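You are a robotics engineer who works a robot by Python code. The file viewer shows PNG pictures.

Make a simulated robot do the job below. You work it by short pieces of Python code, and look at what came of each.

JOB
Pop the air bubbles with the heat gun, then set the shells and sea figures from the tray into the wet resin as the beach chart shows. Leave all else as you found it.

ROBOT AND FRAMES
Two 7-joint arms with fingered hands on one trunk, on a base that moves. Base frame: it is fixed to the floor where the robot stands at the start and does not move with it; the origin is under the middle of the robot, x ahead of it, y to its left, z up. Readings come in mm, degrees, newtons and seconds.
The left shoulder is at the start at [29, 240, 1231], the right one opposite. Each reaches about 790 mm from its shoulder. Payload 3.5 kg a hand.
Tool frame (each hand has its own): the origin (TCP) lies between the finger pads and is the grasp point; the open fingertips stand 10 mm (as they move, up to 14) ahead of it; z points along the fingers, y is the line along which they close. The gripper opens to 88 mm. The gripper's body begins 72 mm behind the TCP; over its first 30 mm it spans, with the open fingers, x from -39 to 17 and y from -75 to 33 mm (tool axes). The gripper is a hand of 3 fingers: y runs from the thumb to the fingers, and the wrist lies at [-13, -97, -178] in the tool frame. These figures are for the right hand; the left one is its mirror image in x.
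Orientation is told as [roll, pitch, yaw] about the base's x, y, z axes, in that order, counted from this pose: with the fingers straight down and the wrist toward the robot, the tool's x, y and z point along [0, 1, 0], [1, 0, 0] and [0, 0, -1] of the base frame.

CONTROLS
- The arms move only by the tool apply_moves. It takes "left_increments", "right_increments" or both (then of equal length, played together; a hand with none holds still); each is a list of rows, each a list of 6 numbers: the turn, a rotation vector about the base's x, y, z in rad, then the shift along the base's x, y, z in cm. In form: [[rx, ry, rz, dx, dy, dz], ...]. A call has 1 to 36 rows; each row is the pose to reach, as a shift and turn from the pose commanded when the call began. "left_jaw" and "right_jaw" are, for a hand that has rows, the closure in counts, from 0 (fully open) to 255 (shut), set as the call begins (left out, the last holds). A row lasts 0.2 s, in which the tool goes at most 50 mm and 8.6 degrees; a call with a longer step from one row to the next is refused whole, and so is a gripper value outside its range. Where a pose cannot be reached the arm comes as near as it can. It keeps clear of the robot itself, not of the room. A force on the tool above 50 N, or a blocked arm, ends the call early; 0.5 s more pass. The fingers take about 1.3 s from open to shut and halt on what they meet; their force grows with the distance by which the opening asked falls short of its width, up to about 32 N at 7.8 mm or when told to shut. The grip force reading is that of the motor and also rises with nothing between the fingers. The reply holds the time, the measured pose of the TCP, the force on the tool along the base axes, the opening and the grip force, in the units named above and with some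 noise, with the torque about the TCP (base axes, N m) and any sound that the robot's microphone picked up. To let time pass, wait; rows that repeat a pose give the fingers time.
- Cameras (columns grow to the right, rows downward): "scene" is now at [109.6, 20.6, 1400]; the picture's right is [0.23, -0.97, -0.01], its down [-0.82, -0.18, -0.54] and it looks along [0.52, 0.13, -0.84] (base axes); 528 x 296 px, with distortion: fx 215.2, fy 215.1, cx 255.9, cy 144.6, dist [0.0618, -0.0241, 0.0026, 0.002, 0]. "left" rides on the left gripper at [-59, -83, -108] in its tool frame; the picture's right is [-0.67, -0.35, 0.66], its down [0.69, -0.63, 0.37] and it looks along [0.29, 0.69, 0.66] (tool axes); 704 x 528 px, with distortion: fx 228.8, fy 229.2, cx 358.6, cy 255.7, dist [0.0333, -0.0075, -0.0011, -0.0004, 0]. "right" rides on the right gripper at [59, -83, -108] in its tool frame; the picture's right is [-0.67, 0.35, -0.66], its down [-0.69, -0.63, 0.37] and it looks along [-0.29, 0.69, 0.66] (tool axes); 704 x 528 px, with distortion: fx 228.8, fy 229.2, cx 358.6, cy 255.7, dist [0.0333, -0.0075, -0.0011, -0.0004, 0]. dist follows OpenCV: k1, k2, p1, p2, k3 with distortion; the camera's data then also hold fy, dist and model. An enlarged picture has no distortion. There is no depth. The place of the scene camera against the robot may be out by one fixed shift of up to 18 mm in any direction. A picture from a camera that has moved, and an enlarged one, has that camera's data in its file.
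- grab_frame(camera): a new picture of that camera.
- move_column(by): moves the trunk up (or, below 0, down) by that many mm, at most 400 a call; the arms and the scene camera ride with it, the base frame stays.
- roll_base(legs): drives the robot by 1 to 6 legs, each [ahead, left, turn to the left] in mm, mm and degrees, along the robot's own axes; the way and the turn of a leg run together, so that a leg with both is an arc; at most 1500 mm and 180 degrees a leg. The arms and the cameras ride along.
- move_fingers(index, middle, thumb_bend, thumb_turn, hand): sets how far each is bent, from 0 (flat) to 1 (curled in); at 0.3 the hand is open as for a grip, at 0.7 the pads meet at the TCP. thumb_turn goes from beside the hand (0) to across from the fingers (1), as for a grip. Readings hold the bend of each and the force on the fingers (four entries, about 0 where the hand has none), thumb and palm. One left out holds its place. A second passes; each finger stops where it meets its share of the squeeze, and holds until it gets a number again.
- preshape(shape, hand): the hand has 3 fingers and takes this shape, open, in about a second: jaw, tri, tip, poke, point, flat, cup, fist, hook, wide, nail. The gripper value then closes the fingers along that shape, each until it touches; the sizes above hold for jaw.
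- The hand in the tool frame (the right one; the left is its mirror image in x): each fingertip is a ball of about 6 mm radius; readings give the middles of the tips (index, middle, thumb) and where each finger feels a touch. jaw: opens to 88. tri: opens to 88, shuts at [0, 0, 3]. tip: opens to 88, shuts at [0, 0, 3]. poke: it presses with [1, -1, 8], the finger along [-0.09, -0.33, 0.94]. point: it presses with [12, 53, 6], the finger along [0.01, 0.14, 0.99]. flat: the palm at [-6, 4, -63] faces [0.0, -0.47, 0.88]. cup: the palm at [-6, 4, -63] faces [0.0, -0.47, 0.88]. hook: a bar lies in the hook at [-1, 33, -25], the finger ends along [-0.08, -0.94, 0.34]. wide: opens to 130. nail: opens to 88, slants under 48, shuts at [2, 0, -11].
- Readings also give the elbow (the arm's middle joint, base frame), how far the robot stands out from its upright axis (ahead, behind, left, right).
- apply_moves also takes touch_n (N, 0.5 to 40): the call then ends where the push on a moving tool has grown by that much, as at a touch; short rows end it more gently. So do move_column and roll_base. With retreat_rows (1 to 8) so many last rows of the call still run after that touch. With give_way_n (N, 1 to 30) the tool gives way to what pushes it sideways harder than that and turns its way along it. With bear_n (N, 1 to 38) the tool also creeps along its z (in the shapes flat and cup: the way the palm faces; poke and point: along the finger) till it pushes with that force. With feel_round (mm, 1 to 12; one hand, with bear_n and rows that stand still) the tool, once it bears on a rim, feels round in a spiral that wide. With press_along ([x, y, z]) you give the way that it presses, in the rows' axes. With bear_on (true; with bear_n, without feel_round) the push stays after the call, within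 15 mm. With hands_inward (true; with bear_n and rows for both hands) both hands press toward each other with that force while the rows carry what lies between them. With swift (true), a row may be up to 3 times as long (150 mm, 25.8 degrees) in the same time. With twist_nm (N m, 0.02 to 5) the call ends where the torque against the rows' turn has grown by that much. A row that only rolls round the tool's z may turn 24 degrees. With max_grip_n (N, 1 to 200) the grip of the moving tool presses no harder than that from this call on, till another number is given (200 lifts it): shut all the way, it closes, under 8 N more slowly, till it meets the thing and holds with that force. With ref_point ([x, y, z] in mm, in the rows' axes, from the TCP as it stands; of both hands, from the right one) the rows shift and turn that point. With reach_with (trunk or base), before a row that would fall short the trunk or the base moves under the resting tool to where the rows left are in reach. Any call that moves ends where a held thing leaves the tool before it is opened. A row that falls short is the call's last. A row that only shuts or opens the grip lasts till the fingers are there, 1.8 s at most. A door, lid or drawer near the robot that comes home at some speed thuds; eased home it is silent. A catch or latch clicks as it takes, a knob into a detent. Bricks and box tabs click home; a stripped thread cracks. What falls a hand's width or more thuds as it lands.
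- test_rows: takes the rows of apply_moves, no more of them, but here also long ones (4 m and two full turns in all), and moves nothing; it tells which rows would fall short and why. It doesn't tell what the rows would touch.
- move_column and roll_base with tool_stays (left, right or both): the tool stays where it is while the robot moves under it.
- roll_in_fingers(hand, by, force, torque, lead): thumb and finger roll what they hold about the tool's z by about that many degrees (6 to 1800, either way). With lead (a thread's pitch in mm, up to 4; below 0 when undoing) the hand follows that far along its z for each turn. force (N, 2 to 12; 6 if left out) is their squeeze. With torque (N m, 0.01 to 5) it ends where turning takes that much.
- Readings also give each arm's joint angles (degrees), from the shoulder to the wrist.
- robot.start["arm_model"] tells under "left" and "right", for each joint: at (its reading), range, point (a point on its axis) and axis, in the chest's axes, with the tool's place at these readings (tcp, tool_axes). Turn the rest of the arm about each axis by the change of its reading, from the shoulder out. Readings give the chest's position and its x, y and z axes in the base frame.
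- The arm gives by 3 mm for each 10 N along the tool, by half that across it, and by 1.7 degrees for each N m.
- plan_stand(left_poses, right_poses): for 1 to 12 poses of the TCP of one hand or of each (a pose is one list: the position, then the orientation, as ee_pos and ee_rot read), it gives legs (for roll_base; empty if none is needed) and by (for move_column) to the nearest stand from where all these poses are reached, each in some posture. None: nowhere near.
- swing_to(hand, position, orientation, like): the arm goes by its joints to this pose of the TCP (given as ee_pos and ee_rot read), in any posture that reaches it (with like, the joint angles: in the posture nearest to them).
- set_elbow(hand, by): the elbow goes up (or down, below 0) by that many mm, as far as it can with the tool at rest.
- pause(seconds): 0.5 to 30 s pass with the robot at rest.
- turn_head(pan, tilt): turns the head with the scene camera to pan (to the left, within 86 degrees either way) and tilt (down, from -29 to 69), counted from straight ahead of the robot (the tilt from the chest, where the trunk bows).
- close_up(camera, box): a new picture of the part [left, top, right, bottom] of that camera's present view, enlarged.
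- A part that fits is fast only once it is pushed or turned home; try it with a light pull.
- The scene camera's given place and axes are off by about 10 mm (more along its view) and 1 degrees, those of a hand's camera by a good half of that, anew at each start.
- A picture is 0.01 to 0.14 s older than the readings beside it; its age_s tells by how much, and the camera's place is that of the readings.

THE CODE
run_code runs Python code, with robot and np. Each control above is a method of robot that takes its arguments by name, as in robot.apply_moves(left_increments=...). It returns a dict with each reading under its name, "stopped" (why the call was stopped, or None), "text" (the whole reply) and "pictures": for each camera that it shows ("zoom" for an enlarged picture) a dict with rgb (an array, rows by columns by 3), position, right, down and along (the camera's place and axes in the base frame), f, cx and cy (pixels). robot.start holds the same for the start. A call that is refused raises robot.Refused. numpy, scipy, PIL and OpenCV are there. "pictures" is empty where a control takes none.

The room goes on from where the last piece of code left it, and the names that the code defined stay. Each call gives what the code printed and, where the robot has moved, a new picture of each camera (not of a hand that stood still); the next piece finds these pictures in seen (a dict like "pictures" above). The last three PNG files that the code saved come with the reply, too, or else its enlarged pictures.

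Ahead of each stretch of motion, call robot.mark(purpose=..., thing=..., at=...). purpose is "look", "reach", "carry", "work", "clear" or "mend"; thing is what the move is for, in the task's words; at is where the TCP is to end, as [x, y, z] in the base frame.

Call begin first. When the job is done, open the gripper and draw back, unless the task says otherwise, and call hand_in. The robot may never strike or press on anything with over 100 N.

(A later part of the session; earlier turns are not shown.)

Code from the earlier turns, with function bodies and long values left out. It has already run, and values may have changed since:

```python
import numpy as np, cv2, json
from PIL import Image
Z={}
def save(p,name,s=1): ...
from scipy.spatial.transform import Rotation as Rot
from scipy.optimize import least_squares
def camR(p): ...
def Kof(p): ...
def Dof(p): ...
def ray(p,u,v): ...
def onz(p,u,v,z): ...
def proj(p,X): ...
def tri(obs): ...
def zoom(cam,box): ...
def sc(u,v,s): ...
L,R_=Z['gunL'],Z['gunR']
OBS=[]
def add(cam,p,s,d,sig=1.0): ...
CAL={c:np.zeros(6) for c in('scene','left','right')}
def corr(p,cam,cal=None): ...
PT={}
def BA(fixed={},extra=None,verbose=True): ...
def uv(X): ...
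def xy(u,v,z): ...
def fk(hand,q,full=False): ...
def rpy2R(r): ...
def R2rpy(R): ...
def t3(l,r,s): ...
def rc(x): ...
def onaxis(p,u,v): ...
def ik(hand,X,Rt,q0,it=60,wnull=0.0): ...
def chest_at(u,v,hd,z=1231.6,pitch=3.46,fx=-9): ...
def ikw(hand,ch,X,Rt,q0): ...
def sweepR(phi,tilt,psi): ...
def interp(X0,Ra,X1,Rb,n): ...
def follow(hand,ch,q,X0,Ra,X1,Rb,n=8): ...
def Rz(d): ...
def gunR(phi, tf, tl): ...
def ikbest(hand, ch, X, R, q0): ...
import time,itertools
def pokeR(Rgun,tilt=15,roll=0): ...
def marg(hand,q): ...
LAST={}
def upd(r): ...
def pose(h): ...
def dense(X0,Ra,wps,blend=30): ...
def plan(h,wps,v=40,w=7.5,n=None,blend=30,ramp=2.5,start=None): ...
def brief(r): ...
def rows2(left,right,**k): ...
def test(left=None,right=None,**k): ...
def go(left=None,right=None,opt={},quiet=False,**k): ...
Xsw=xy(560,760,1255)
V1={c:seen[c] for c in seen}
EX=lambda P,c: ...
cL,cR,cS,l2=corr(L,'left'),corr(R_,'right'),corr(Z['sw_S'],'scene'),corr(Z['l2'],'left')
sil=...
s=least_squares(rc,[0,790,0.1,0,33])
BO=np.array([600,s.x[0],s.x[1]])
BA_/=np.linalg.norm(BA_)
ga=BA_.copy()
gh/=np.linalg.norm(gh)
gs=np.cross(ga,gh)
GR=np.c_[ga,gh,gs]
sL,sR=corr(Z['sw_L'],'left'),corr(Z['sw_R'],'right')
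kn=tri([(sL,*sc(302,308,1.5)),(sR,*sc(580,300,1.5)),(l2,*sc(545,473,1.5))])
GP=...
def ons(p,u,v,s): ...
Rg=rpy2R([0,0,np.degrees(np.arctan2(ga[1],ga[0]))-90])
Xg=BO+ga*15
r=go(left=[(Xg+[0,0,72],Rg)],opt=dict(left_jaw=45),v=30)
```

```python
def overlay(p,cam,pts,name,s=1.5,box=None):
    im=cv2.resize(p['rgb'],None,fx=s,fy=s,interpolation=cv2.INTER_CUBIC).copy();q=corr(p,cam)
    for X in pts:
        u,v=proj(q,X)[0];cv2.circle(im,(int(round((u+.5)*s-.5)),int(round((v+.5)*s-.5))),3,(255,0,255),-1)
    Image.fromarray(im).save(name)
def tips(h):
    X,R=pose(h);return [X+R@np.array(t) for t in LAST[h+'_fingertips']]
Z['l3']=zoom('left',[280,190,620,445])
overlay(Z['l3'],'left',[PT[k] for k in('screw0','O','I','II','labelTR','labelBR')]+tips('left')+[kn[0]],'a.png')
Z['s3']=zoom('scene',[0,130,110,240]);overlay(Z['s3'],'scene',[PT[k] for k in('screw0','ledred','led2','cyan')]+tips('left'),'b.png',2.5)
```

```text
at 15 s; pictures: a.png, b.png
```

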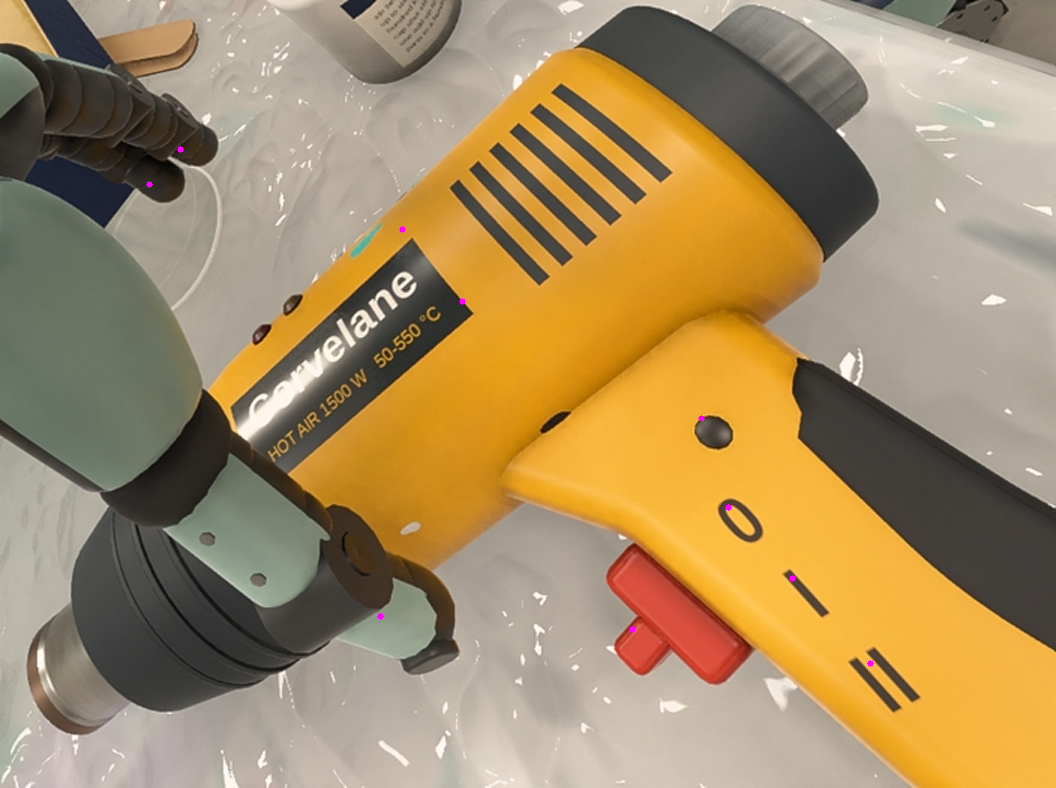

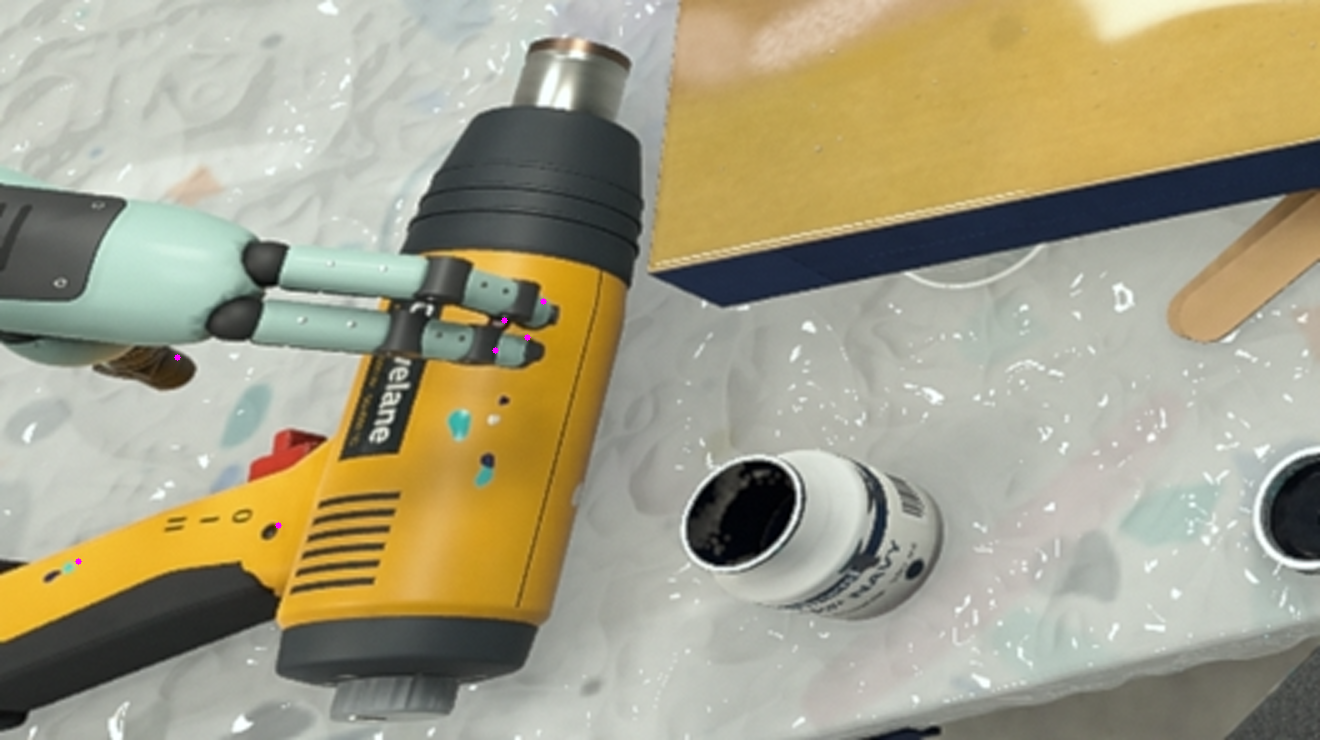

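```python
CAL={c:np.r_[CAL[c][:6],np.zeros(4)] for c in CAL}
PRI={'scene':np.array([.012]*3+[8,8,12]+[9]*3+[.004]),'left':np.array([.008]*3+[4,4,7]+[1e-3]*3+[.004]),'right':np.array([.008]*3+[4,4,7]+[1e-3]*3+[.004])}
def corr(p,cam,cal=None):
    c=(cal or CAL)[cam];Rm=camR(p);q=dict(p)
    q['position']=np.array(p['position'],float)+Rm@c[3:6]+Rz(p.get('hd',0))@c[6:9]
    R2=Rm@Rot.from_rotvec(c[:3]).as_matrix();q['right'],q['down'],q['along']=R2.T
    q['f']=p['f']*(1+c[9]);q['fy']=p.get('fy',p['f'])*(1+c[9])
    return q
FIX={}
def BA(extra=None,verbose=True):
    fixed=FIX;names=sorted({o[4] for o in OBS if o[4] not in fixed})
    for n in names:
        if n not in PT: PT[n]=tri([(corr(o[1],o[0]),o[2],o[3]) for o in OBS if o[4]==n])[0]
    cams=list(CAL);groups={}
    for i,o in enumerate(OBS): groups.setdefault((o[0],tuple(np.round(o[1]['position'])),tuple(np.round(o[1]['along'],2).tolist())),[]).append(i)
    G_=list(groups.values());ng=len(G_)
    x0=np.r_[np.concatenate([CAL[c] for c in cams]),np.zeros(6*ng),np.concatenate([PT[n] for n in names])]
    o0=30+6*ng;NP=np.array([.0015]*3+[.7]*3)
    sub=[]
    for gi,g in enumerate(G_):
        d={}
        for i in g:d.setdefault(id(OBS[i][1]),[]).append(i)
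        sub+=[(gi,l,np.array([[OBS[i][2],OBS[i][3]] for i in l]),np.array([[OBS[i][5]] for i in l])) for l in d.values()]
    def un(x):
        cal={c:x[10*i:10*i+10] for i,c in enumerate(cams)};P={n:x[o0+3*i:o0+3+3*i] for i,n in enumerate(names)};P.update(fixed);return cal,P
    def res(x):
        cal,P=un(x);r=np.zeros((len(OBS),2));nu=x[30:o0].reshape(-1,6)
        for gi,g,U,S in sub:
            o=OBS[g[0]];q=corr(o[1],o[0],{o[0]:cal[o[0]]+np.r_[nu[gi],0,0,0,0]})
            r[g]=(proj(q,[P[OBS[i][4]] for i in g])-U)/S
        out=[r.ravel()]+[cal[c]/PRI[c] for c in cams]+[(nu/NP).ravel()]
        if extra: out.append(np.array(extra(P,cal)))
        return np.concatenate(out)
    s=least_squares(res,x0,x_scale=np.r_[np.concatenate([PRI[c] for c in cams])/5,np.tile(NP,ng),np.ones(3*len(names))],loss='soft_l1',f_scale=2,max_nfev=15)
    cal,P=un(s.x);CAL.update(cal);PT.update(P)
    r=s.fun[:2*len(OBS)].reshape(-1,2);e=np.linalg.norm(r,axis=1)
    if verbose:
        print('rms %.2f'%np.sqrt((e**2).mean()),[(OBS[i][0],OBS[i][4],round(float(e[i]),1)) for i in np.argsort(-e)[:6]])
        for c in cams: print(c,np.degrees(CAL[c][:3]).round(2).tolist(),CAL[c][3:9],round(CAL[c][9],4))
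        print('view nuisance max',np.abs(s.x[30:o0].reshape(-1,6)/NP).max(1))
add('left',Z['l3'],1.5,dict(screw0=(714,432),O=(740,521),I=(806,594),II=(884,680),ledred=(261,334),led2=(293,304),labelTR=(414,238),labelBR=(472,313)),1.5)
add('scene',Z['s3'],2.5,dict(screw0=(269,532),O=(241,516),I=(209,520),II=(174,524),cyan=(68,568),labelTR=(396,452),labelBR=(339,460),FL=(650,271),FLb=(724,306)),1.2)
tp=tips('left');FIX.update(lt3a=tp[0],lt3b=tp[1],lt3c=tp[2])
add('left',Z['l3'],1.5,dict(lt3a=(195,143),lt3b=(162,179),lt3c=(417,633)),5)
add('scene',Z['s3'],2.5,dict(lt3a=(527,351),lt3b=(540,313),lt3c=(177,368)),3)
t0=time.time();BA(extra=EX);print(time.time()-t0)
for k in ['FL','FR','BL','BR','orange','screw0','screwbase','dial','ledred']: print(k,PT[k],uv(PT[k]))
```

```text
rms 0.67 [('scene', 'screw0', 4.6), ('left', 'lt3c', 2.5), ('scene', 'cstar', 1.7), ('right', 'orange', 1.7), ('scene', 'lt3c', 1.4), ('scene', 'trFL', 1.4)]
scene [0.8, 0.04, -0.97] [-2.8 -1.6 17.8  6.2  0.1 -6.5] 0.0
left [0.19, 0.23, 0.35] [-3.5  2.  -6.1  0.  -0.   0. ] -0.0008
right [0.12, 0.28, -0.1] [  4.8   3.7 -13.8   0.    0.    0. ] 0.0006
view nuisance max [0.5 1.  0.2 0.1 0.7 0.4 1.2 0.4 0.1 1.1 0.3]
11.130205392837524
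FL [ 640.  -102.9  870.6] [245.2 600.  870.6]
FR [ 746.7 -547.4  870.7] [702.3 603.2 870.7]
BL [1083.4    3.4  870.7] [ 242.2 1056.   870.7]
BR [1189.6 -440.5  870.3] [ 698.7 1058.8  870.3]
orange [710.8 197.9 762.7] [-31.6 737.2 762.7]
screw0 [559.3  48.8 811.5] [ 79.3 555.8 811.5]
screwbase [518.7 153.9 801.9] [-32.3 540.1 801.9]
dial [497.3  -9.3 806.3] [121.8 482.3 806.3]
ledred [633.2 -18.2 827.4] [161.2 612.6 827.4]
at 15 s; pictures: none, as the robot has not moved
```

```python
BO=BO+[2.5,1.1,-0.4];Xg=BO+ga*15;Xg[2]=781;print(Xg)
r=go(left=[(Xg+[0,0,22],Rg)],v=25,quiet=True)
r=go(left=[(Xg,Rg)],v=6,ramp=0,opt=dict(touch_n=4))
F0=np.array(r['left_wrist_force']);print(r['left_finger forces'])
if not r['stopped']:
    r=upd(robot.apply_moves(left_increments=[[0]*6],left_jaw=255));brief(r);print(r['left_finger forces'],r['left_fingertips'],r['left_bend'])
```

```text
[617.4   3.4 781. ]
t 18.5 stopped=None
 l [615.4, 3.8, 779.5] [-0.1, -0.1, -83.7] F[-0.9, 0.8, 1.8] T[0.05, 0.01, -0.03] w106.2 g0.1 q[1, 34, 36, 69, 114, -139, -65]
 r [781.3, -715.8, 1090.6] [74.7, -0.1, -30.4] F[-0.2, 0.4, -0.1] T[0.02, 0.06, -0.03] w87.6 g0.0 q[-1, 12, 10, 141, 58, -71, 86]
 left joints allow a turn about the tool's z of: [150.0, -130.0]
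[0.0, 0.0, 0.0, 0.1, 0.0, 0.1]
t 19.6 stopped=None
 l [617.5, 3.5, 780.3] [-0.1, 0.0, -83.9] F[1.1, -0.8, 2.7] T[0.05, 0.05, -0.1] w87.0 g0.1 q[1, 34, 35, 69, 114, -139, -65]
 r [782.9, -715.0, 1089.8] [74.7, -0.1, -30.4] F[0.8, -0.3, 0.3] T[0.0, 0.03, 0.01] w87.6 g0.1 q[-1, 12, 10, 141, 58, -71, 86]
 left_mean force: [0.68, -0.74, 0.91]
 left_touch: [[-6.7, 32.6, -29.7], -, [-6.0, -38.3, -29.1]]
 right_mean force: [0.1, 0.02, 0.05]
 left joints allow a turn about the tool's z of: [150.0, -130.0]
[3.7, 0.0, 0.0, 0.0, 2.8, 0.1] [[-5.5, 51.7, 0.9], [8.8, 44.6, 3.0], [1.9, -49.8, 0.4]] [0.28, 0.35, 0.36, 0.98]
at 20 s; pictures: scene, left
```

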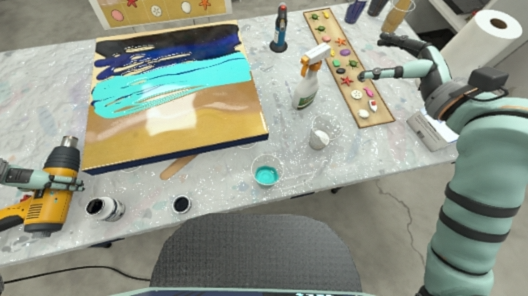

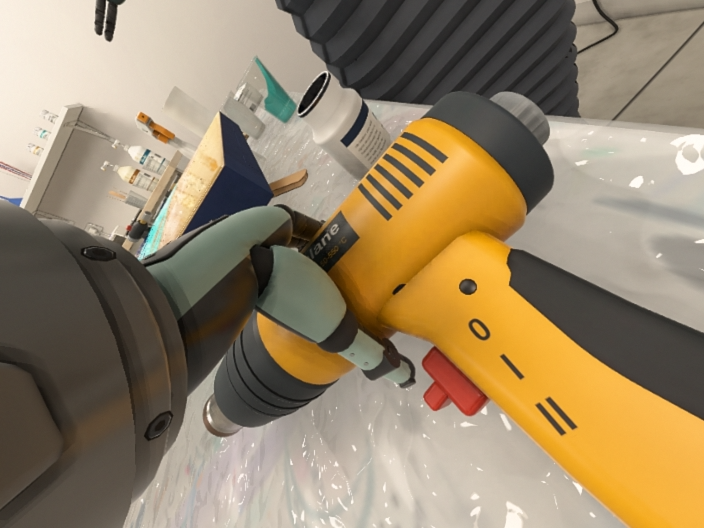

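```python
r=upd(robot.pause(seconds=0.8));brief(r);print(r['left_finger forces'],r['left_fingertips'],r['left_bend'])
Z['s4']=zoom('scene',[0,140,110,240]);save(Z['s4'],'a.png',2)
```

```text
t 20.4 stopped=None
 l [617.3, 3.8, 779.9] [-0.2, 0.0, -83.8] F[1.4, 0.5, 1.5] T[-0.01, 0.06, -0.07] w72.4 g31.3 q[1, 34, 35, 69, 114, -139, -65]
 r [782.9, -714.9, 1089.8] [74.7, -0.1, -30.4] F[0.2, -1.0, 0.2] T[0.03, -0.01, -0.01] w87.6 g0.1 q[-1, 12, 10, 141, 58, -71, 86]
 left_mean force: [1.61, -1.4, 1.12]
 left_touch: [[-6.6, 33.0, -30.9], [9.6, 31.8, 0.5], [-3.7, -37.9, -28.4]]
 right_mean force: [0.19, -0.05, -0.14]
[2.6, 1.8, 0.0, 0.0, 4.4, 0.0] [[-5.3, 47.6, 2.6], [9.6, 35.1, 2.7], [1.5, -49.8, 1.0]] [0.33, 0.43, 0.35, 0.98]
at 20 s; pictures: scene, left, a.png
```

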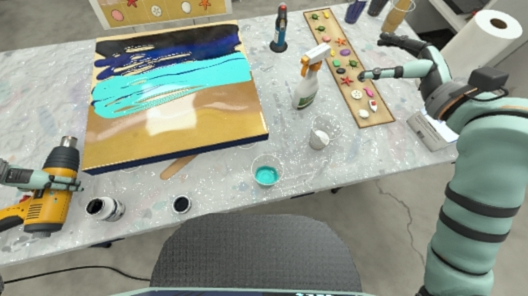

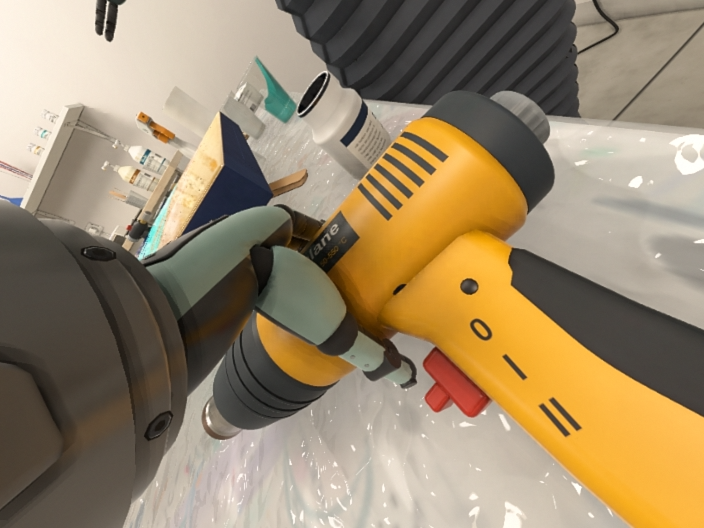

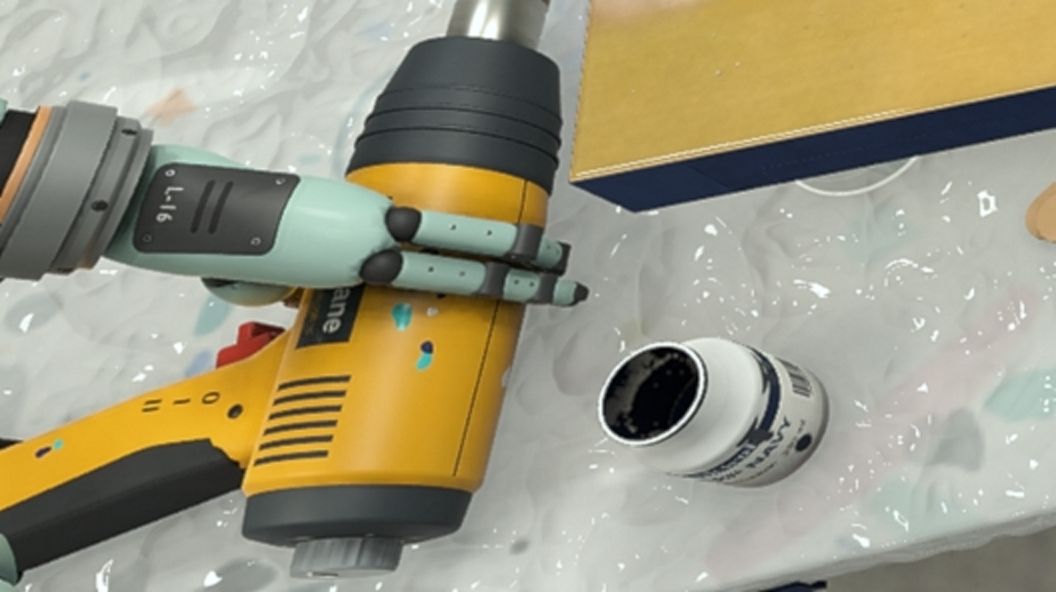

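```python
Xgrasp,Rgrasp=pose('left');PG=seen['left']
robot.mark(purpose='carry',thing='heat gun',at=[float(x) for x in Xsw])
r=go(left=[(Xgrasp+[0,0,20],None)],v=6,ramp=0)
print(r['left_finger forces'],r['left_fingertips'],r['left_bend'])
```

```text
t 21.6 stopped=None
 l [617.0, 3.5, 801.2] [0.1, -0.3, -83.4] F[-1.3, 0.9, -6.6] T[-0.22, -0.13, 0.12] w68.6 g32.0 q[-1, 36, 34, 73, 120, -140, -60]
 r [783.4, -714.9, 1090.6] [74.7, -0.1, -30.4] F[-0.5, 0.7, 0.3] T[0.03, 0.02, 0.0] w87.6 g0.0 q[-1, 12, 10, 141, 58, -71, 86]
 left_touch: [[-6.3, 35.1, -21.4], [10.6, 31.3, 2.3], [-1.0, -36.9, -20.8]]
 left joints allow a turn about the tool's z of: [150.0, -140.0]
[27.3, 11.6, 0.0, 0.0, 37.9, 0.0] [[-4.9, 40.7, 3.9], [10.4, 34.5, 3.0], [0.3, -40.9, 3.0]] [0.37, 0.44, 0.37, 0.98]
at 22 s; pictures: scene, left
```

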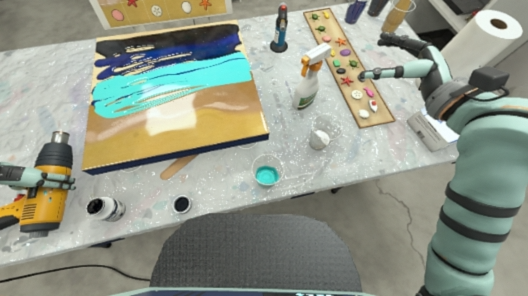

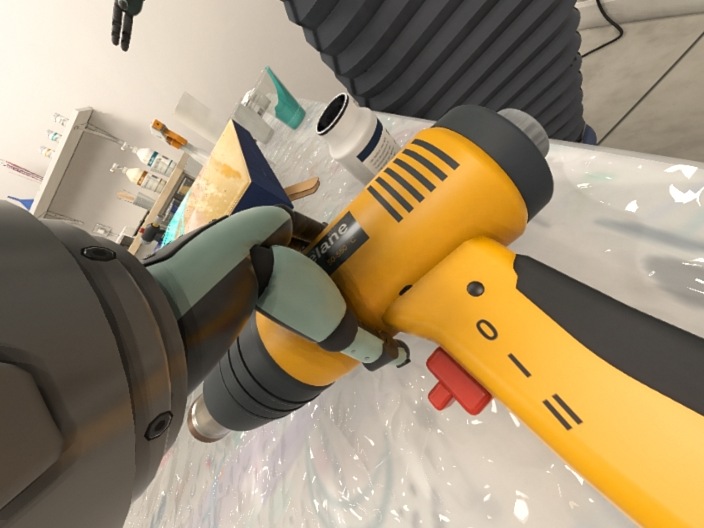

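```python
Z['l5']=zoom('left',[170,95,610,450]);save(Z['l5'],'a.png',1.5)
Z['s5']=zoom('scene',[0,125,110,245]);save(Z['s5'],'b.png',2.5)
GP={k:GR.T@(PT[k]-BO) for k in ['screw0','screwbase','O','I','II','cyan','dot','ledred','led2','dial','labelTL','labelTR','labelBR']}
l2,l3,sL,sR=[corr(Z[k],c) for k,c in(('l2','left'),('l3','left'),('sw_L','left'),('sw_R','right'))]
kn=tri([(sL,*sc(302,308,1.5)),(sR,*sc(580,300,1.5)),(l2,*sc(545,473,1.5)),(l3,*sc(644,642,1.5))]);print(kn);GP['knob']=GR.T@(kn[0]-BO)
GP['nozzle']=np.array([159.,0,0])
for k,v in GP.items():print(k,v)
```

```text
(array([592.9,  71.5, 799.8]), [0.6, 0.4, 1.1, 0.8])
screw0 [-37.7  50.1  17.4]
screwbase [-66.8 159.3  17.5]
O [-30.6  63.   17.2]
I [-30.7  75.5  17. ]
II [-30.8  88.5  17.2]
cyan [-42.7 124.7  16.9]
dot [-53.1 148.8  16.8]
ledred [ 28.8 -25.5  26. ]
led2 [ 16.8 -25.4  26.3]
dial [-105.7   -0.5    8.9]
labelTL [ 42.9 -10.3  33.3]
labelTR [-20.  -10.5  35.8]
labelBR [-20.1  11.4  35.1]
knob [-2.  70.   6.9]
nozzle [159.   0.   0.]
at 22 s; pictures: a.png, b.png
```

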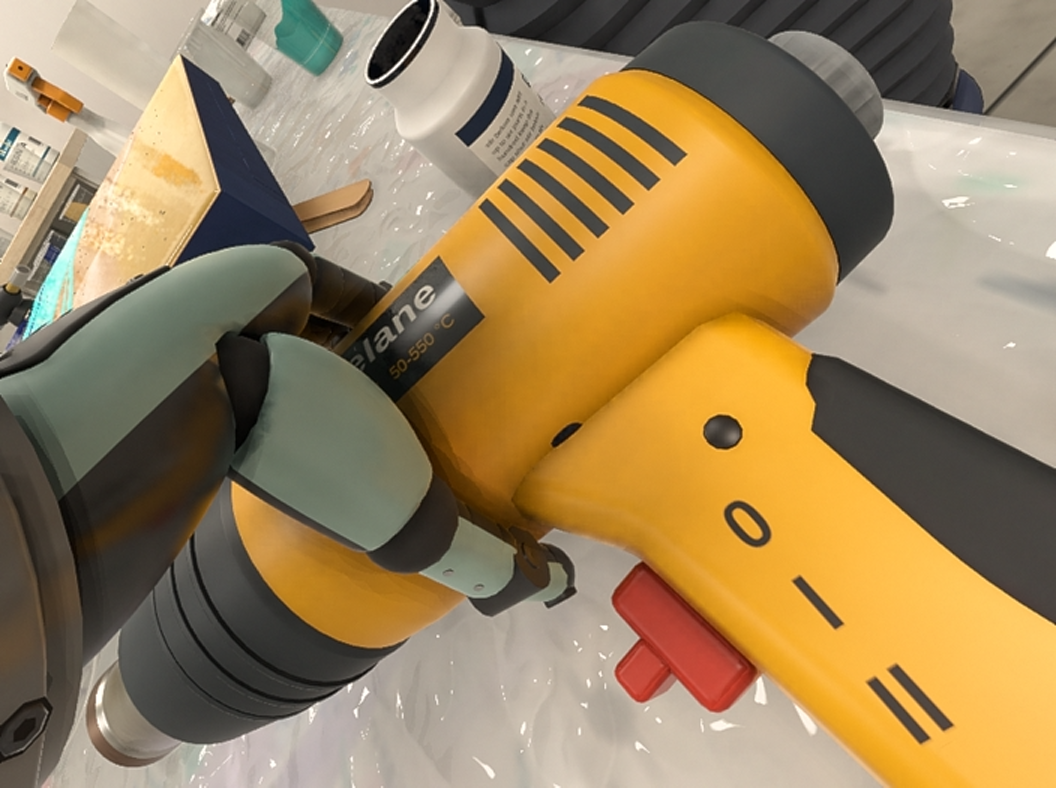

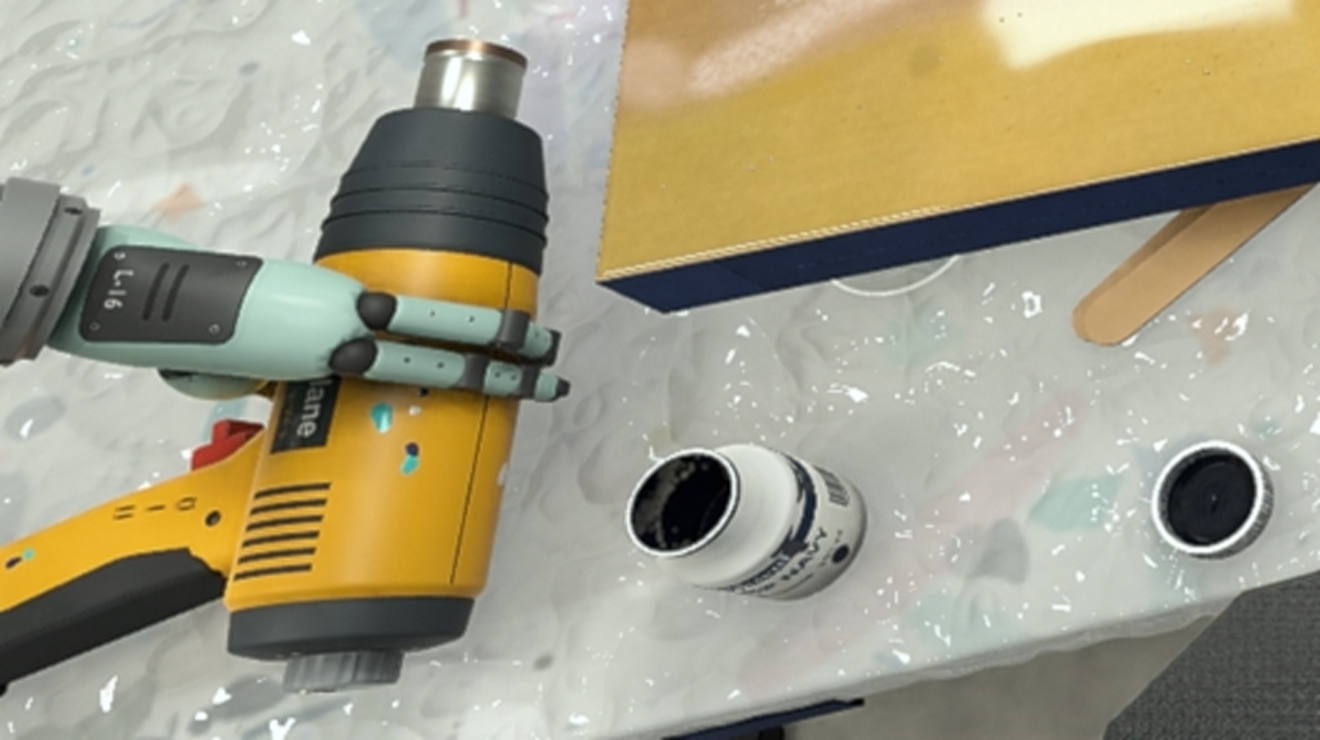

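```python
def fitgun(obs,init=None):
    X,R=pose('left')
    t0_,R0_=init or (np.array([-15,0,-18.]),np.diag([1,-1,-1.]))
    def res(x):
        Rr=R@Rot.from_rotvec(x[:3]).as_matrix()@R0_;t=X+R@(t0_+x[3:]);o=[]
        for cam,p,s,d in obs:
            q=corr(p,cam)
            for k,(u,v,*w) in d.items(): o.append((proj(q,t+Rr@GP[k])[0]-sc(u,v,s))/(w[0] if w else 1)/(1 if cam=='left' else 3))
        return np.concatenate(o)
    s=least_squares(res,np.zeros(6));print('res',np.abs(s.fun).max().round(1),'rot',np.degrees(s.x[:3]),'t',t0_+s.x[3:])
    return t0_+s.x[3:],Rot.from_rotvec(s.x[:3]).as_matrix()@R0_
GT=fitgun([('left',Z['l5'],1.5,dict(screw0=(723,432),O=(747,524),I=(818,603),II=(910,704),labelTR=(440,256),labelBR=(485,316),knob=(643,670,2),nozzle=(122,718,4))),
 ('scene',Z['s5'],2.5,dict(screw0=(213,518),cyan=(27,554),labelTR=(327,446),labelBR=(271,454),nozzle=(477,54,2)))])
X,R=pose('left');print('handle base z',(X+R@(GT[0]+GT[1]@[-75,185,-20])), 'nozzle',X+R@(GT[0]+GT[1]@GP['nozzle']))
def toolfor(Rgun_tool,Xt): # tool rotation that gives the gun the ideal orientation
    return Xt,Rgun_tool@np.diag([1,-1,-1.])@GT[1].T
Xsw=xy(560,750,1260);Rsw=gunR(-18,10,0)
Xs_,Rs_=toolfor(Rsw,Xsw)
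Rmid=Rot.from_rotvec(Rot.from_matrix(Rs_@R.T).as_rotvec()*0.45).as_matrix()@R
wl=[(X+[0,0,130],Rot.from_rotvec(Rot.from_matrix(Rs_@R.T).as_rotvec()*0.05).as_matrix()@R),(xy(230,690,1130),Rmid),(Xs_,Rs_)]
t=test(left=wl,v=32,w=6,blend=60)
rows=plan('left',wl,v=32,w=6,blend=60)
for rw in rows[::2]:
    Xi=X+np.array(rw[3:])*10;Ri=Rot.from_rotvec(rw[:3]).as_matrix()@R
    f=lambda g:uv(Xi+Ri@(GT[0]+GT[1]@np.array(g))).round()
    print(uv(Xi).round(),'nozzle',f([159,0,0]),'rear',f([-106,0,0]),'hend',f([-95,230,0]))
```

```text
res 1.0 rot [-4.6  6.4 -0.6] t [-14.3  -0.9 -14.7]
handle base z [508.8 174.6 771.7] nozzle [759.2  23.6 833.6]
rows 25 left hand would fall short: row 8, 9, 10, 11, 12, 13, 14, 15, 16, 17, 18, 19, 20, 21, 22, 23, 24, 25 (row 8: joint 5 at its end (1 is at the shoulder); short by 22.0 mm and 4.0 degrees; another posture of the arm reaches the last pose; with reach_with the robot looks for a place from which the rows are in reach)
left fingertips at the last pose, as now bent (base frame): [[897.0, -387.0, 1272.0], [890.0, -386.0, 1256.0], [816.0, -371.0, 1252.0]]
[136. 602. 811.] nozzle [149. 745. 843.] rear [124. 483. 815.] hend [-103.  517.  795.]
[136. 602. 865.] nozzle [145. 746. 892.] rear [126. 483. 871.] hend [-101.  513.  846.]
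[142. 607. 926.] nozzle [145. 753. 946.] rear [135. 488. 939.] hend [-91. 508. 903.]
[161. 625. 982.] nozzle [152. 772. 984.] rear [ 161.  508. 1009.] hend [-63. 506. 954.]
[ 185.  648. 1035.] nozzle [ 165.  792. 1014.] rear [ 192.  536. 1078.] hend [ -24.  506. 1003.]
[ 210.  671. 1087.] nozzle [ 180.  808. 1043.] rear [ 221.  568. 1147.] hend [  18.  507. 1057.]
[ 248.  691. 1131.] nozzle [ 212.  817. 1064.] rear [ 261.  599. 1207.] hend [  74.  507. 1108.]
[ 302.  703. 1158.] nozzle [ 264.  816. 1072.] rear [ 314.  624. 1247.] hend [ 146.  503. 1146.]
[ 359.  713. 1181.] nozzle [ 321.  811. 1077.] rear [ 368.  647. 1280.] hend [ 220.  501. 1182.]
[ 416.  724. 1203.] nozzle [ 382.  804. 1085.] rear [ 420.  672. 1311.] hend [ 293.  502. 1221.]
[ 473.  734. 1226.] nozzle [ 444.  795. 1095.] rear [ 471.  697. 1340.] hend [ 366.  507. 1263.]
[ 530.  745. 1248.] nozzle [ 510.  786. 1108.] rear [ 520.  722. 1365.] hend [ 436.  515. 1306.]
[ 560.  750. 1260.] nozzle [ 545.  781. 1117.] rear [ 545.  735. 1378.] hend [ 473.  521. 1329.]
at 22 s; pictures: scene
```

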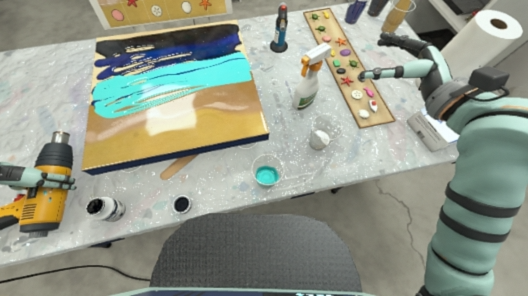

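```python
import re
def tshort(d):
    t=robot.test_rows(**d)['text'];l=[x for x in t.split('\n') if 'fingertips' not in x and not x.startswith('at ')]
    return re.sub(r'; with reach_with.*','',' | '.join(l)).replace(' (1 is at the shoulder)','')
def chest(): return np.array(LAST['chest position']),np.array(LAST['chest axes']).T
def simrows(h,rows,q=None,start=None):
    X,R=start or pose(h);q=np.array(LAST[h+'_joint angles']) if q is None else q;out=[]
    for rw in rows:
        q,e,P=ikw(h,chest(),X+np.array(rw[3:])*10,Rot.from_rotvec(rw[:3]).as_matrix()@R,q);out.append((q,e,P))
    return out
X,R=pose('left')
def gunpose(yaw,pitch): # from lying: nose down by pitch, then turned left by yaw
    return Rz(yaw)@Rot.from_rotvec(gh*np.radians(pitch)).as_matrix()@R
print(np.degrees(Rot.from_matrix(gunpose(79,87)@Rs_.T).as_rotvec()))
for w in [[(xy(150,620,900),gunpose(15,0)),(xy(300,700,1080),gunpose(55,20))],
          [(xy(150,640,900),gunpose(20,0)),(xy(280,740,1030),gunpose(60,10)),(xy(470,760,1150),gunpose(75,45))],
          [(xy(150,640,890),gunpose(20,0)),(xy(260,740,1000),gunpose(55,5)),(xy(480,780,1100),gunpose(70,40))]]:
    wl=w+[(Xs_,Rs_)];d=rows2(wl,None,v=35,w=7,blend=60);print(len(d['left_increments']),tshort(d))
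    print([ (int(o[0][4]),int(o[0][5])) for o in simrows('left',d['left_increments'])][::2])
```

```text
[6.8 4.9 1.4]
23 every row is in reach
[(121, -138), (127, -134), (131, -127), (131, -119), (131, -112), (131, -106), (134, -100), (137, -94), (136, -86), (131, -76), (124, -65), (119, -58)]
24 every row is in reach
[(120, -138), (124, -132), (123, -124), (118, -117), (113, -111), (113, -107), (115, -104), (115, -99), (115, -93), (116, -87), (116, -80), (114, -74)]
25 every row is in reach
[(120, -138), (123, -132), (120, -124), (114, -117), (108, -112), (109, -110), (111, -108), (110, -104), (112, -99), (115, -94), (116, -88), (115, -80), (113, -76)]
at 22 s; pictures: scene
```

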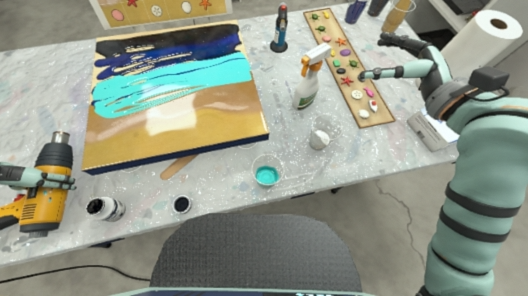

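```python
W_up=[(xy(140,605,850),gunpose(3,0)),(xy(160,640,930),gunpose(20,0)),(xy(290,720,1080),gunpose(57,18))]
d=rows2(W_up,None,v=35,w=7,blend=50);print(tshort(d))
r=go(left=W_up,v=35,w=7,blend=50);print(r['left_finger forces'])
```

```text
every row is in reach
t 25.1 stopped=None
 l [766.6, -118.3, 1079.8] [-17.7, -0.5, -28.3] F[0.8, 0.5, -7.6] T[-0.03, -0.59, -0.06] w69.0 g32.4 q[11, 64, 19, 104, 127, -105, 26]
 r [783.7, -715.2, 1090.4] [74.7, -0.1, -30.4] F[0.4, -0.2, 0.8] T[0.04, -0.04, 0.0] w87.6 g0.1 q[-2, 12, 10, 141, 58, -71, 86]
 left_touch: [[-6.4, 35.8, -17.7], [9.5, 32.4, 1.0], [1.5, -36.9, -19.7]]
 left joints allow a turn about the tool's z of: [50.0, -110.0]
[24.9, 13.0, 0.1, 0.0, 40.1, 0.0]
at 25 s; pictures: scene, left
```

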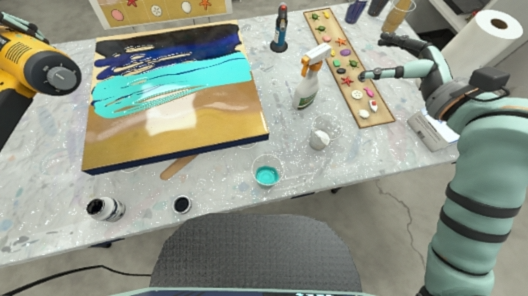

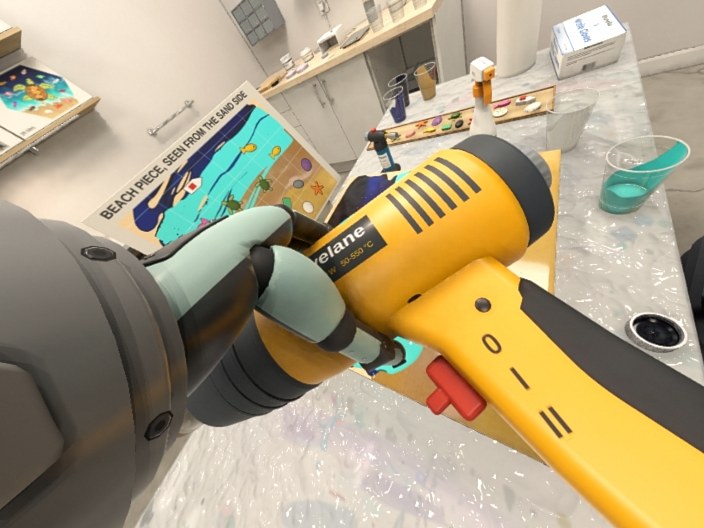

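```python
robot.mark(purpose='look',thing='heat gun cord',at=[float(x) for x in pose('left')[0]])
r=upd(robot.turn_head(pan=38,tilt=48));brief(r)
Z['l6']=zoom('left',[170,110,610,465]);save(Z['l6'],'a.png',1.5)
Z['s6']=robot.grab_frame(camera='scene')['pictures']['scene'];save(Z['s6'],'b.png',2.5)
```

```text
t 26.7 stopped=None
 l [766.8, -118.6, 1079.6] [-18.0, -0.3, -28.3] F[-0.1, -0.3, -7.6] T[-0.02, -0.53, -0.1] w69.0 g32.1 q[11, 64, 18, 104, 127, -105, 26]
 r [783.2, -714.9, 1091.6] [74.7, -0.1, -30.4] F[0.1, 0.1, 0.7] T[0.01, -0.01, -0.02] w87.6 g0.1 q[-1, 12, 10, 141, 58, -71, 86]
 left_touch: [[-5.1, 36.0, -18.7], [8.9, 31.3, 1.9], [-0.4, -36.3, -20.7]]
at 27 s; pictures: scene, a.png, b.png
```

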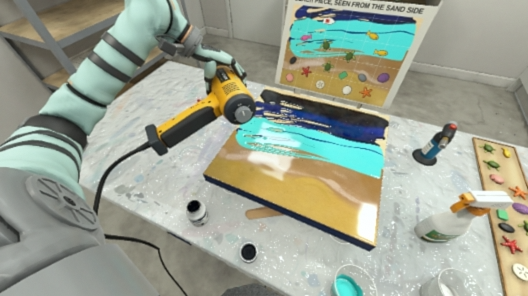

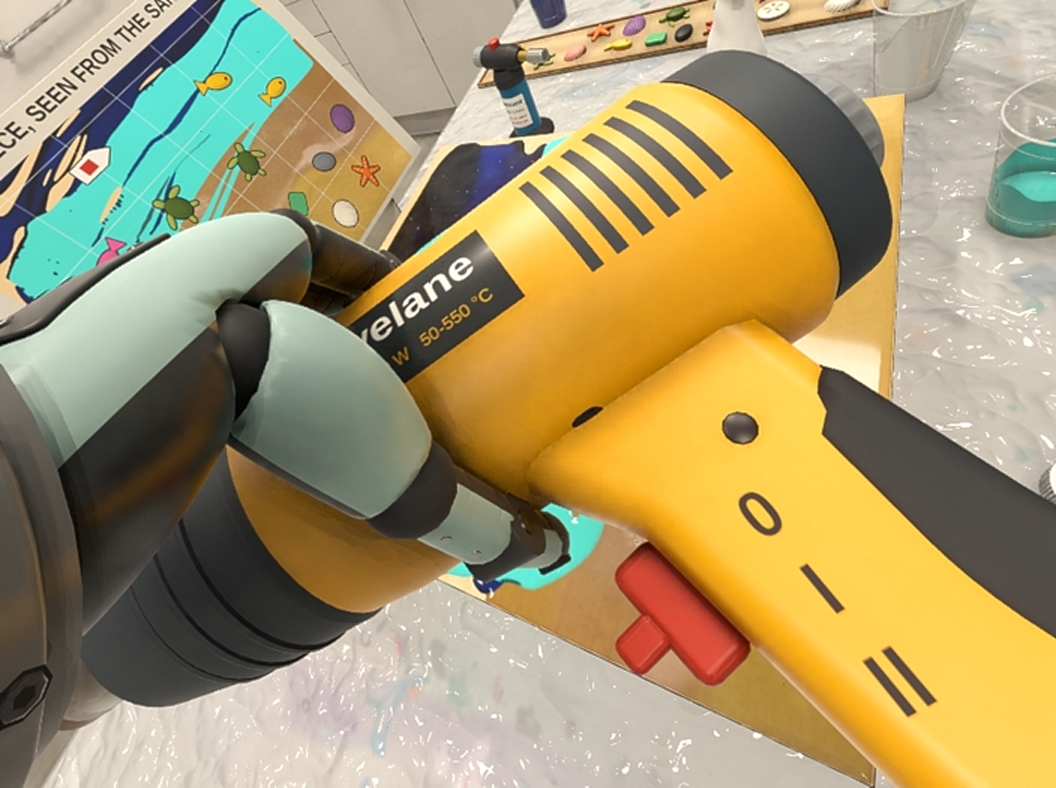

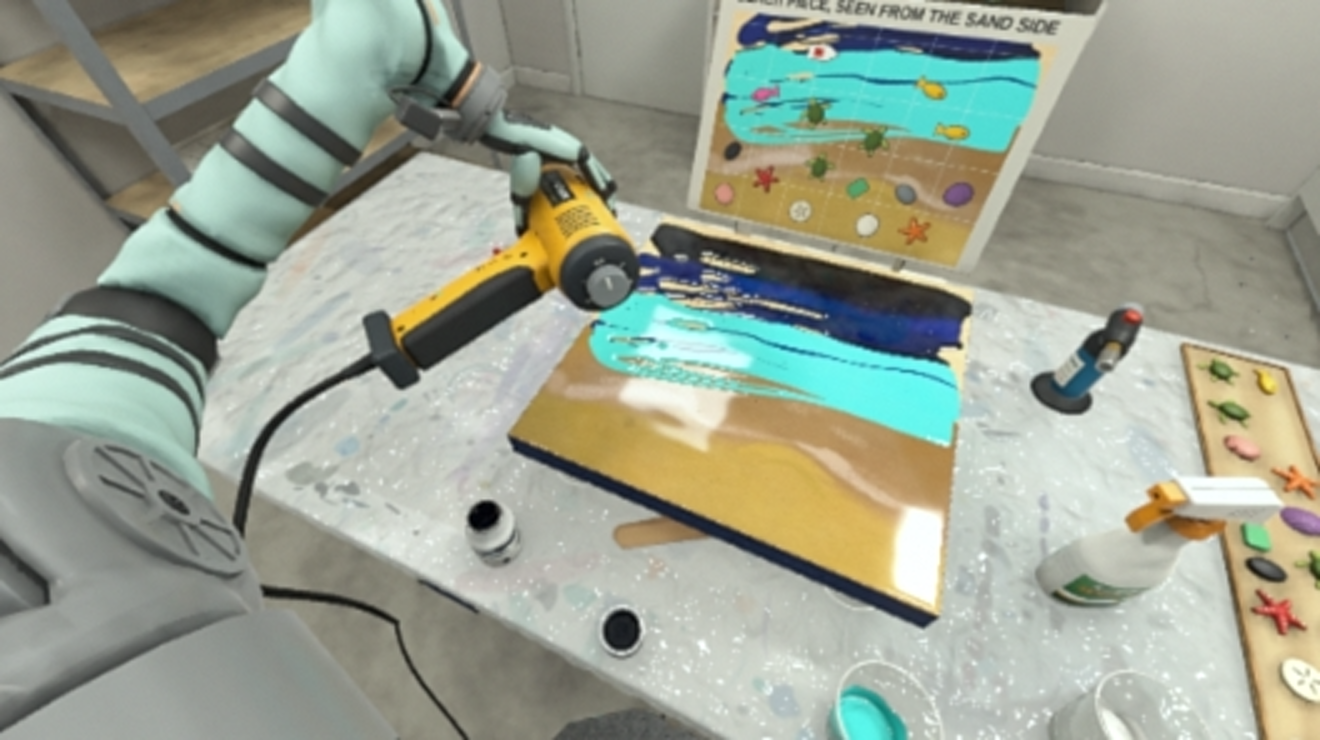

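```python
GT=fitgun([('left',Z['l6'],1.5,dict(screw0=(740,428),O=(760,514),I=(823,589),II=(900,681),labelTR=(476,230),labelBR=(525,296),knob=(643,642,2))),
 ('scene',Z['s6'],2.5,dict(dial=(609,284,.4),screwbase=(402,326,.4),screw0=(528,255,.4)))],GT)
print('rot from ideal',np.degrees(Rot.from_matrix(GT[1]@np.diag([1,-1,-1.])).as_rotvec()))
Z['cord']=zoom('scene',[70,130,230,296]);save(Z['cord'],'a.png',2.5)
c6=corr(Z['s6'],'scene')
for p in [(265,591),(330,598),(398,622),(410,665),(462,735)]: X_=onz(c6,*sc(*p,2.5),4);print(p,X_,uv(X_))
cs=corr(V1['scene'],'scene')
for p in [(215,197),(230,205),(250,209),(280,211),(310,216),(340,228),(380,268)]: X_=onz(cs,*p,4);print('old',p,X_,uv(X_))
save(V1['scene']['rgb'][90:230,140:340],'b.png',5)
```

```text
res 1.5 rot [-3.   8.9  1.5] t [-12.8  -2.1 -11.4]
rot from ideal [-7.8 15.2  1. ]
(265, 591) [230.1 594.    4. ] [-526.4  358.8    4. ]
(330, 598) [318. 450.   4.] [-366.2  411.7    4. ]
(398, 622) [386.6 269.9   4. ] [-175.2  437.7    4. ]
(410, 665) [350. 171.   4.] [-87.2 379.6   4. ]
(462, 735) [339.5 -25.7   4. ] [102.  324.8   4. ]
old (215, 197) [393. 253.   4.] [-157.3  440.1    4. ]
old (230, 205) [346.  156.1   4. ] [-73.6 372.3   4. ]
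old (250, 209) [324.4  32.4   4. ] [ 42.  323.3   4. ]
old (280, 211) [ 316.5 -150.3    4. ] [218.2 274.2   4. ]
old (310, 216) [ 292.4 -329.2    4. ] [386.9 210.1   4. ]
old (340, 228) [ 231.1 -496.8    4. ] [536.3 112.5   4. ]
old (380, 268) [  38.6 -677.1    4. ] [ 668.2 -115.9    4. ]
at 27 s; pictures: a.png, b.png
```

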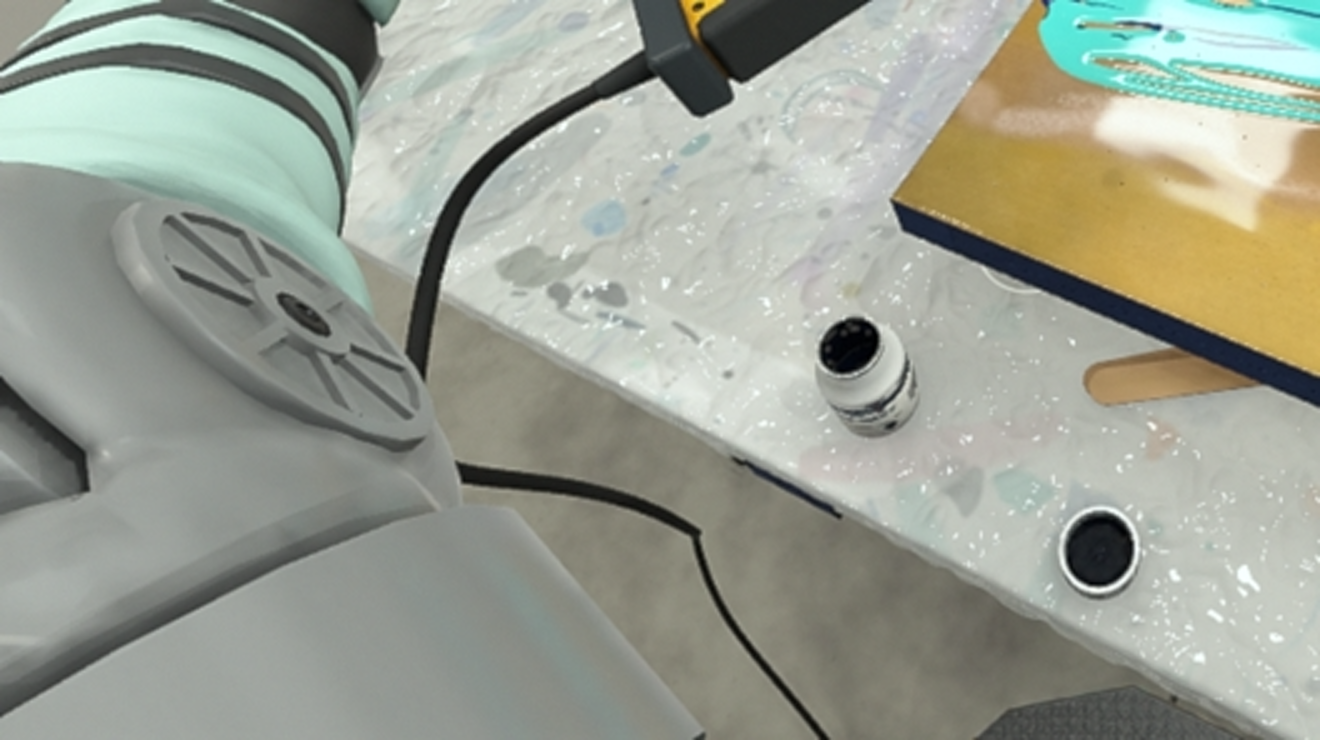

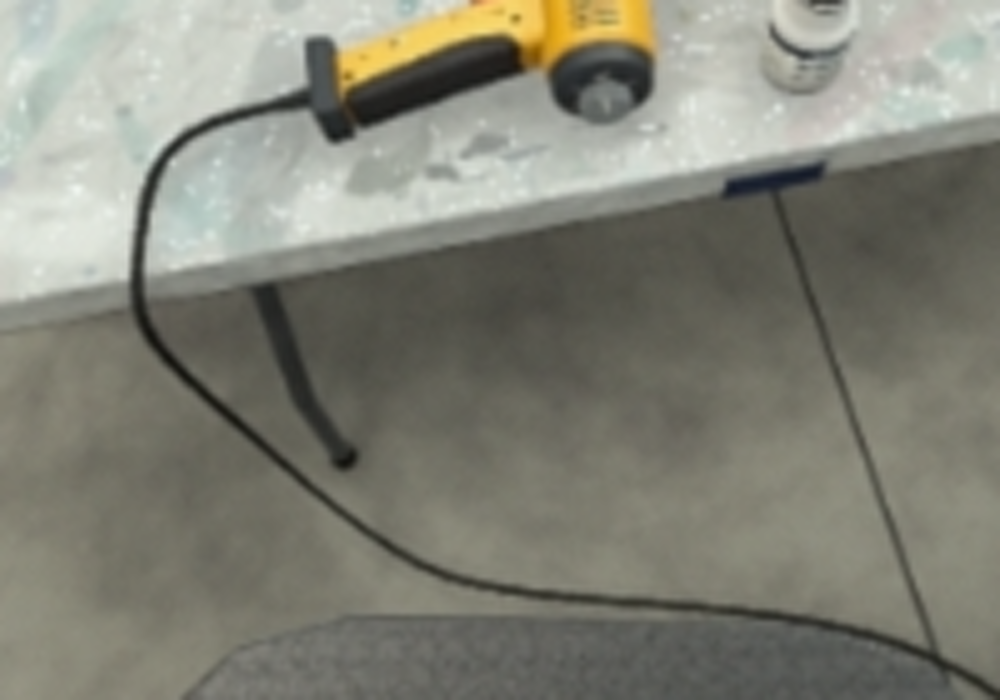

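```python
def gunframe():
    X,R=pose('left');return X+R@GT[0],R@GT[1]
def pokepose(Og,Rgn,g,roll=10):
    a,h,s=Rgn.T;R=np.c_[-a,-h,s]@Rot.from_euler('z',roll,degrees=True).as_matrix()@Rot.from_euler('x',8,degrees=True).as_matrix()
    return Og+Rgn@np.array(g,float)-R@TIP,R
TIP=np.array([12,52.2,0.])
for (tu,tv,tz,phi,tf,tl) in [(560,750,1260,-18,10,0),(560,750,1260,-18,10,10),(560,760,1260,-25,10,10),(540,760,1260,-12,10,10)]:
    Xs_,Rs_=toolfor(gunR(phi,tf,tl),xy(tu,tv,tz))
    Xp,Rp=pokepose(Xs_+Rs_@GT[0],Rs_@GT[1],[15,62,-70])
    wl=[(xy(440,760,1190),Rot.from_rotvec(Rot.from_matrix(Rs_@pose('left')[1].T).as_rotvec()*0.45).as_matrix()@pose('left')[1]),(Xs_,Rs_)]
    d=rows2(wl,[(Xp,Rp)],v=30,w=6,blend=60);print((tu,tv,tz,phi,tf,tl),len(d['left_increments']),tshort(d))
    print('  ',simrows('left',d['left_increments'])[-1][0],simrows('right',d['right_increments'])[-1][0],uv(Xp))
    Xp2,_=pokepose(Xs_+Rs_@GT[0],Rs_@GT[1],[0,62,3]);print('  ',tshort(rows2(wl+[(Xs_+.01,Rs_)],[(Xp,Rp),(Xp2,Rp)],v=30,w=6,blend=60)))
```

```text
(560, 750, 1260, -18, 10, 0) 16 every row is in reach
   [ 34.7  32.2   2.1 101.  128.2 -59.2  55.5] [ 20.7 -20.  -17.2 131.2  53.2 -82.4  91.5] [ 583.5  624.5 1229.2]
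   every row is in reach
(560, 750, 1260, -18, 10, 10) 15 every row is in reach
   [ 37.6  39.4  -0.6 102.1 124.8 -62.2  63.7] [ 14.6 -20.  -20.4 128.9  53.  -68.5  87.3] [ 578.8  624.6 1225.8]
   every row is in reach
(560, 760, 1260, -25, 10, 10) 15 every row is in reach
   [ 42.6  40.4  -3.3  93.1 135.8 -70.   59.8] [ 13.6 -20.  -27.8 128.4  35.7 -60.8  94.6] [ 563.4  632.6 1228.2]
   every row is in reach
(540, 760, 1260, -12, 10, 10) 16 every row is in reach
   [ 34.5  39.3   3.  104.3 119.9 -59.7  64.6] [ 23.6  -8.9 -20.5 123.3  59.3 -61.   90.1] [ 571.8  637.8 1224.1]
   every row is in reach
at 27 s; pictures: scene
```

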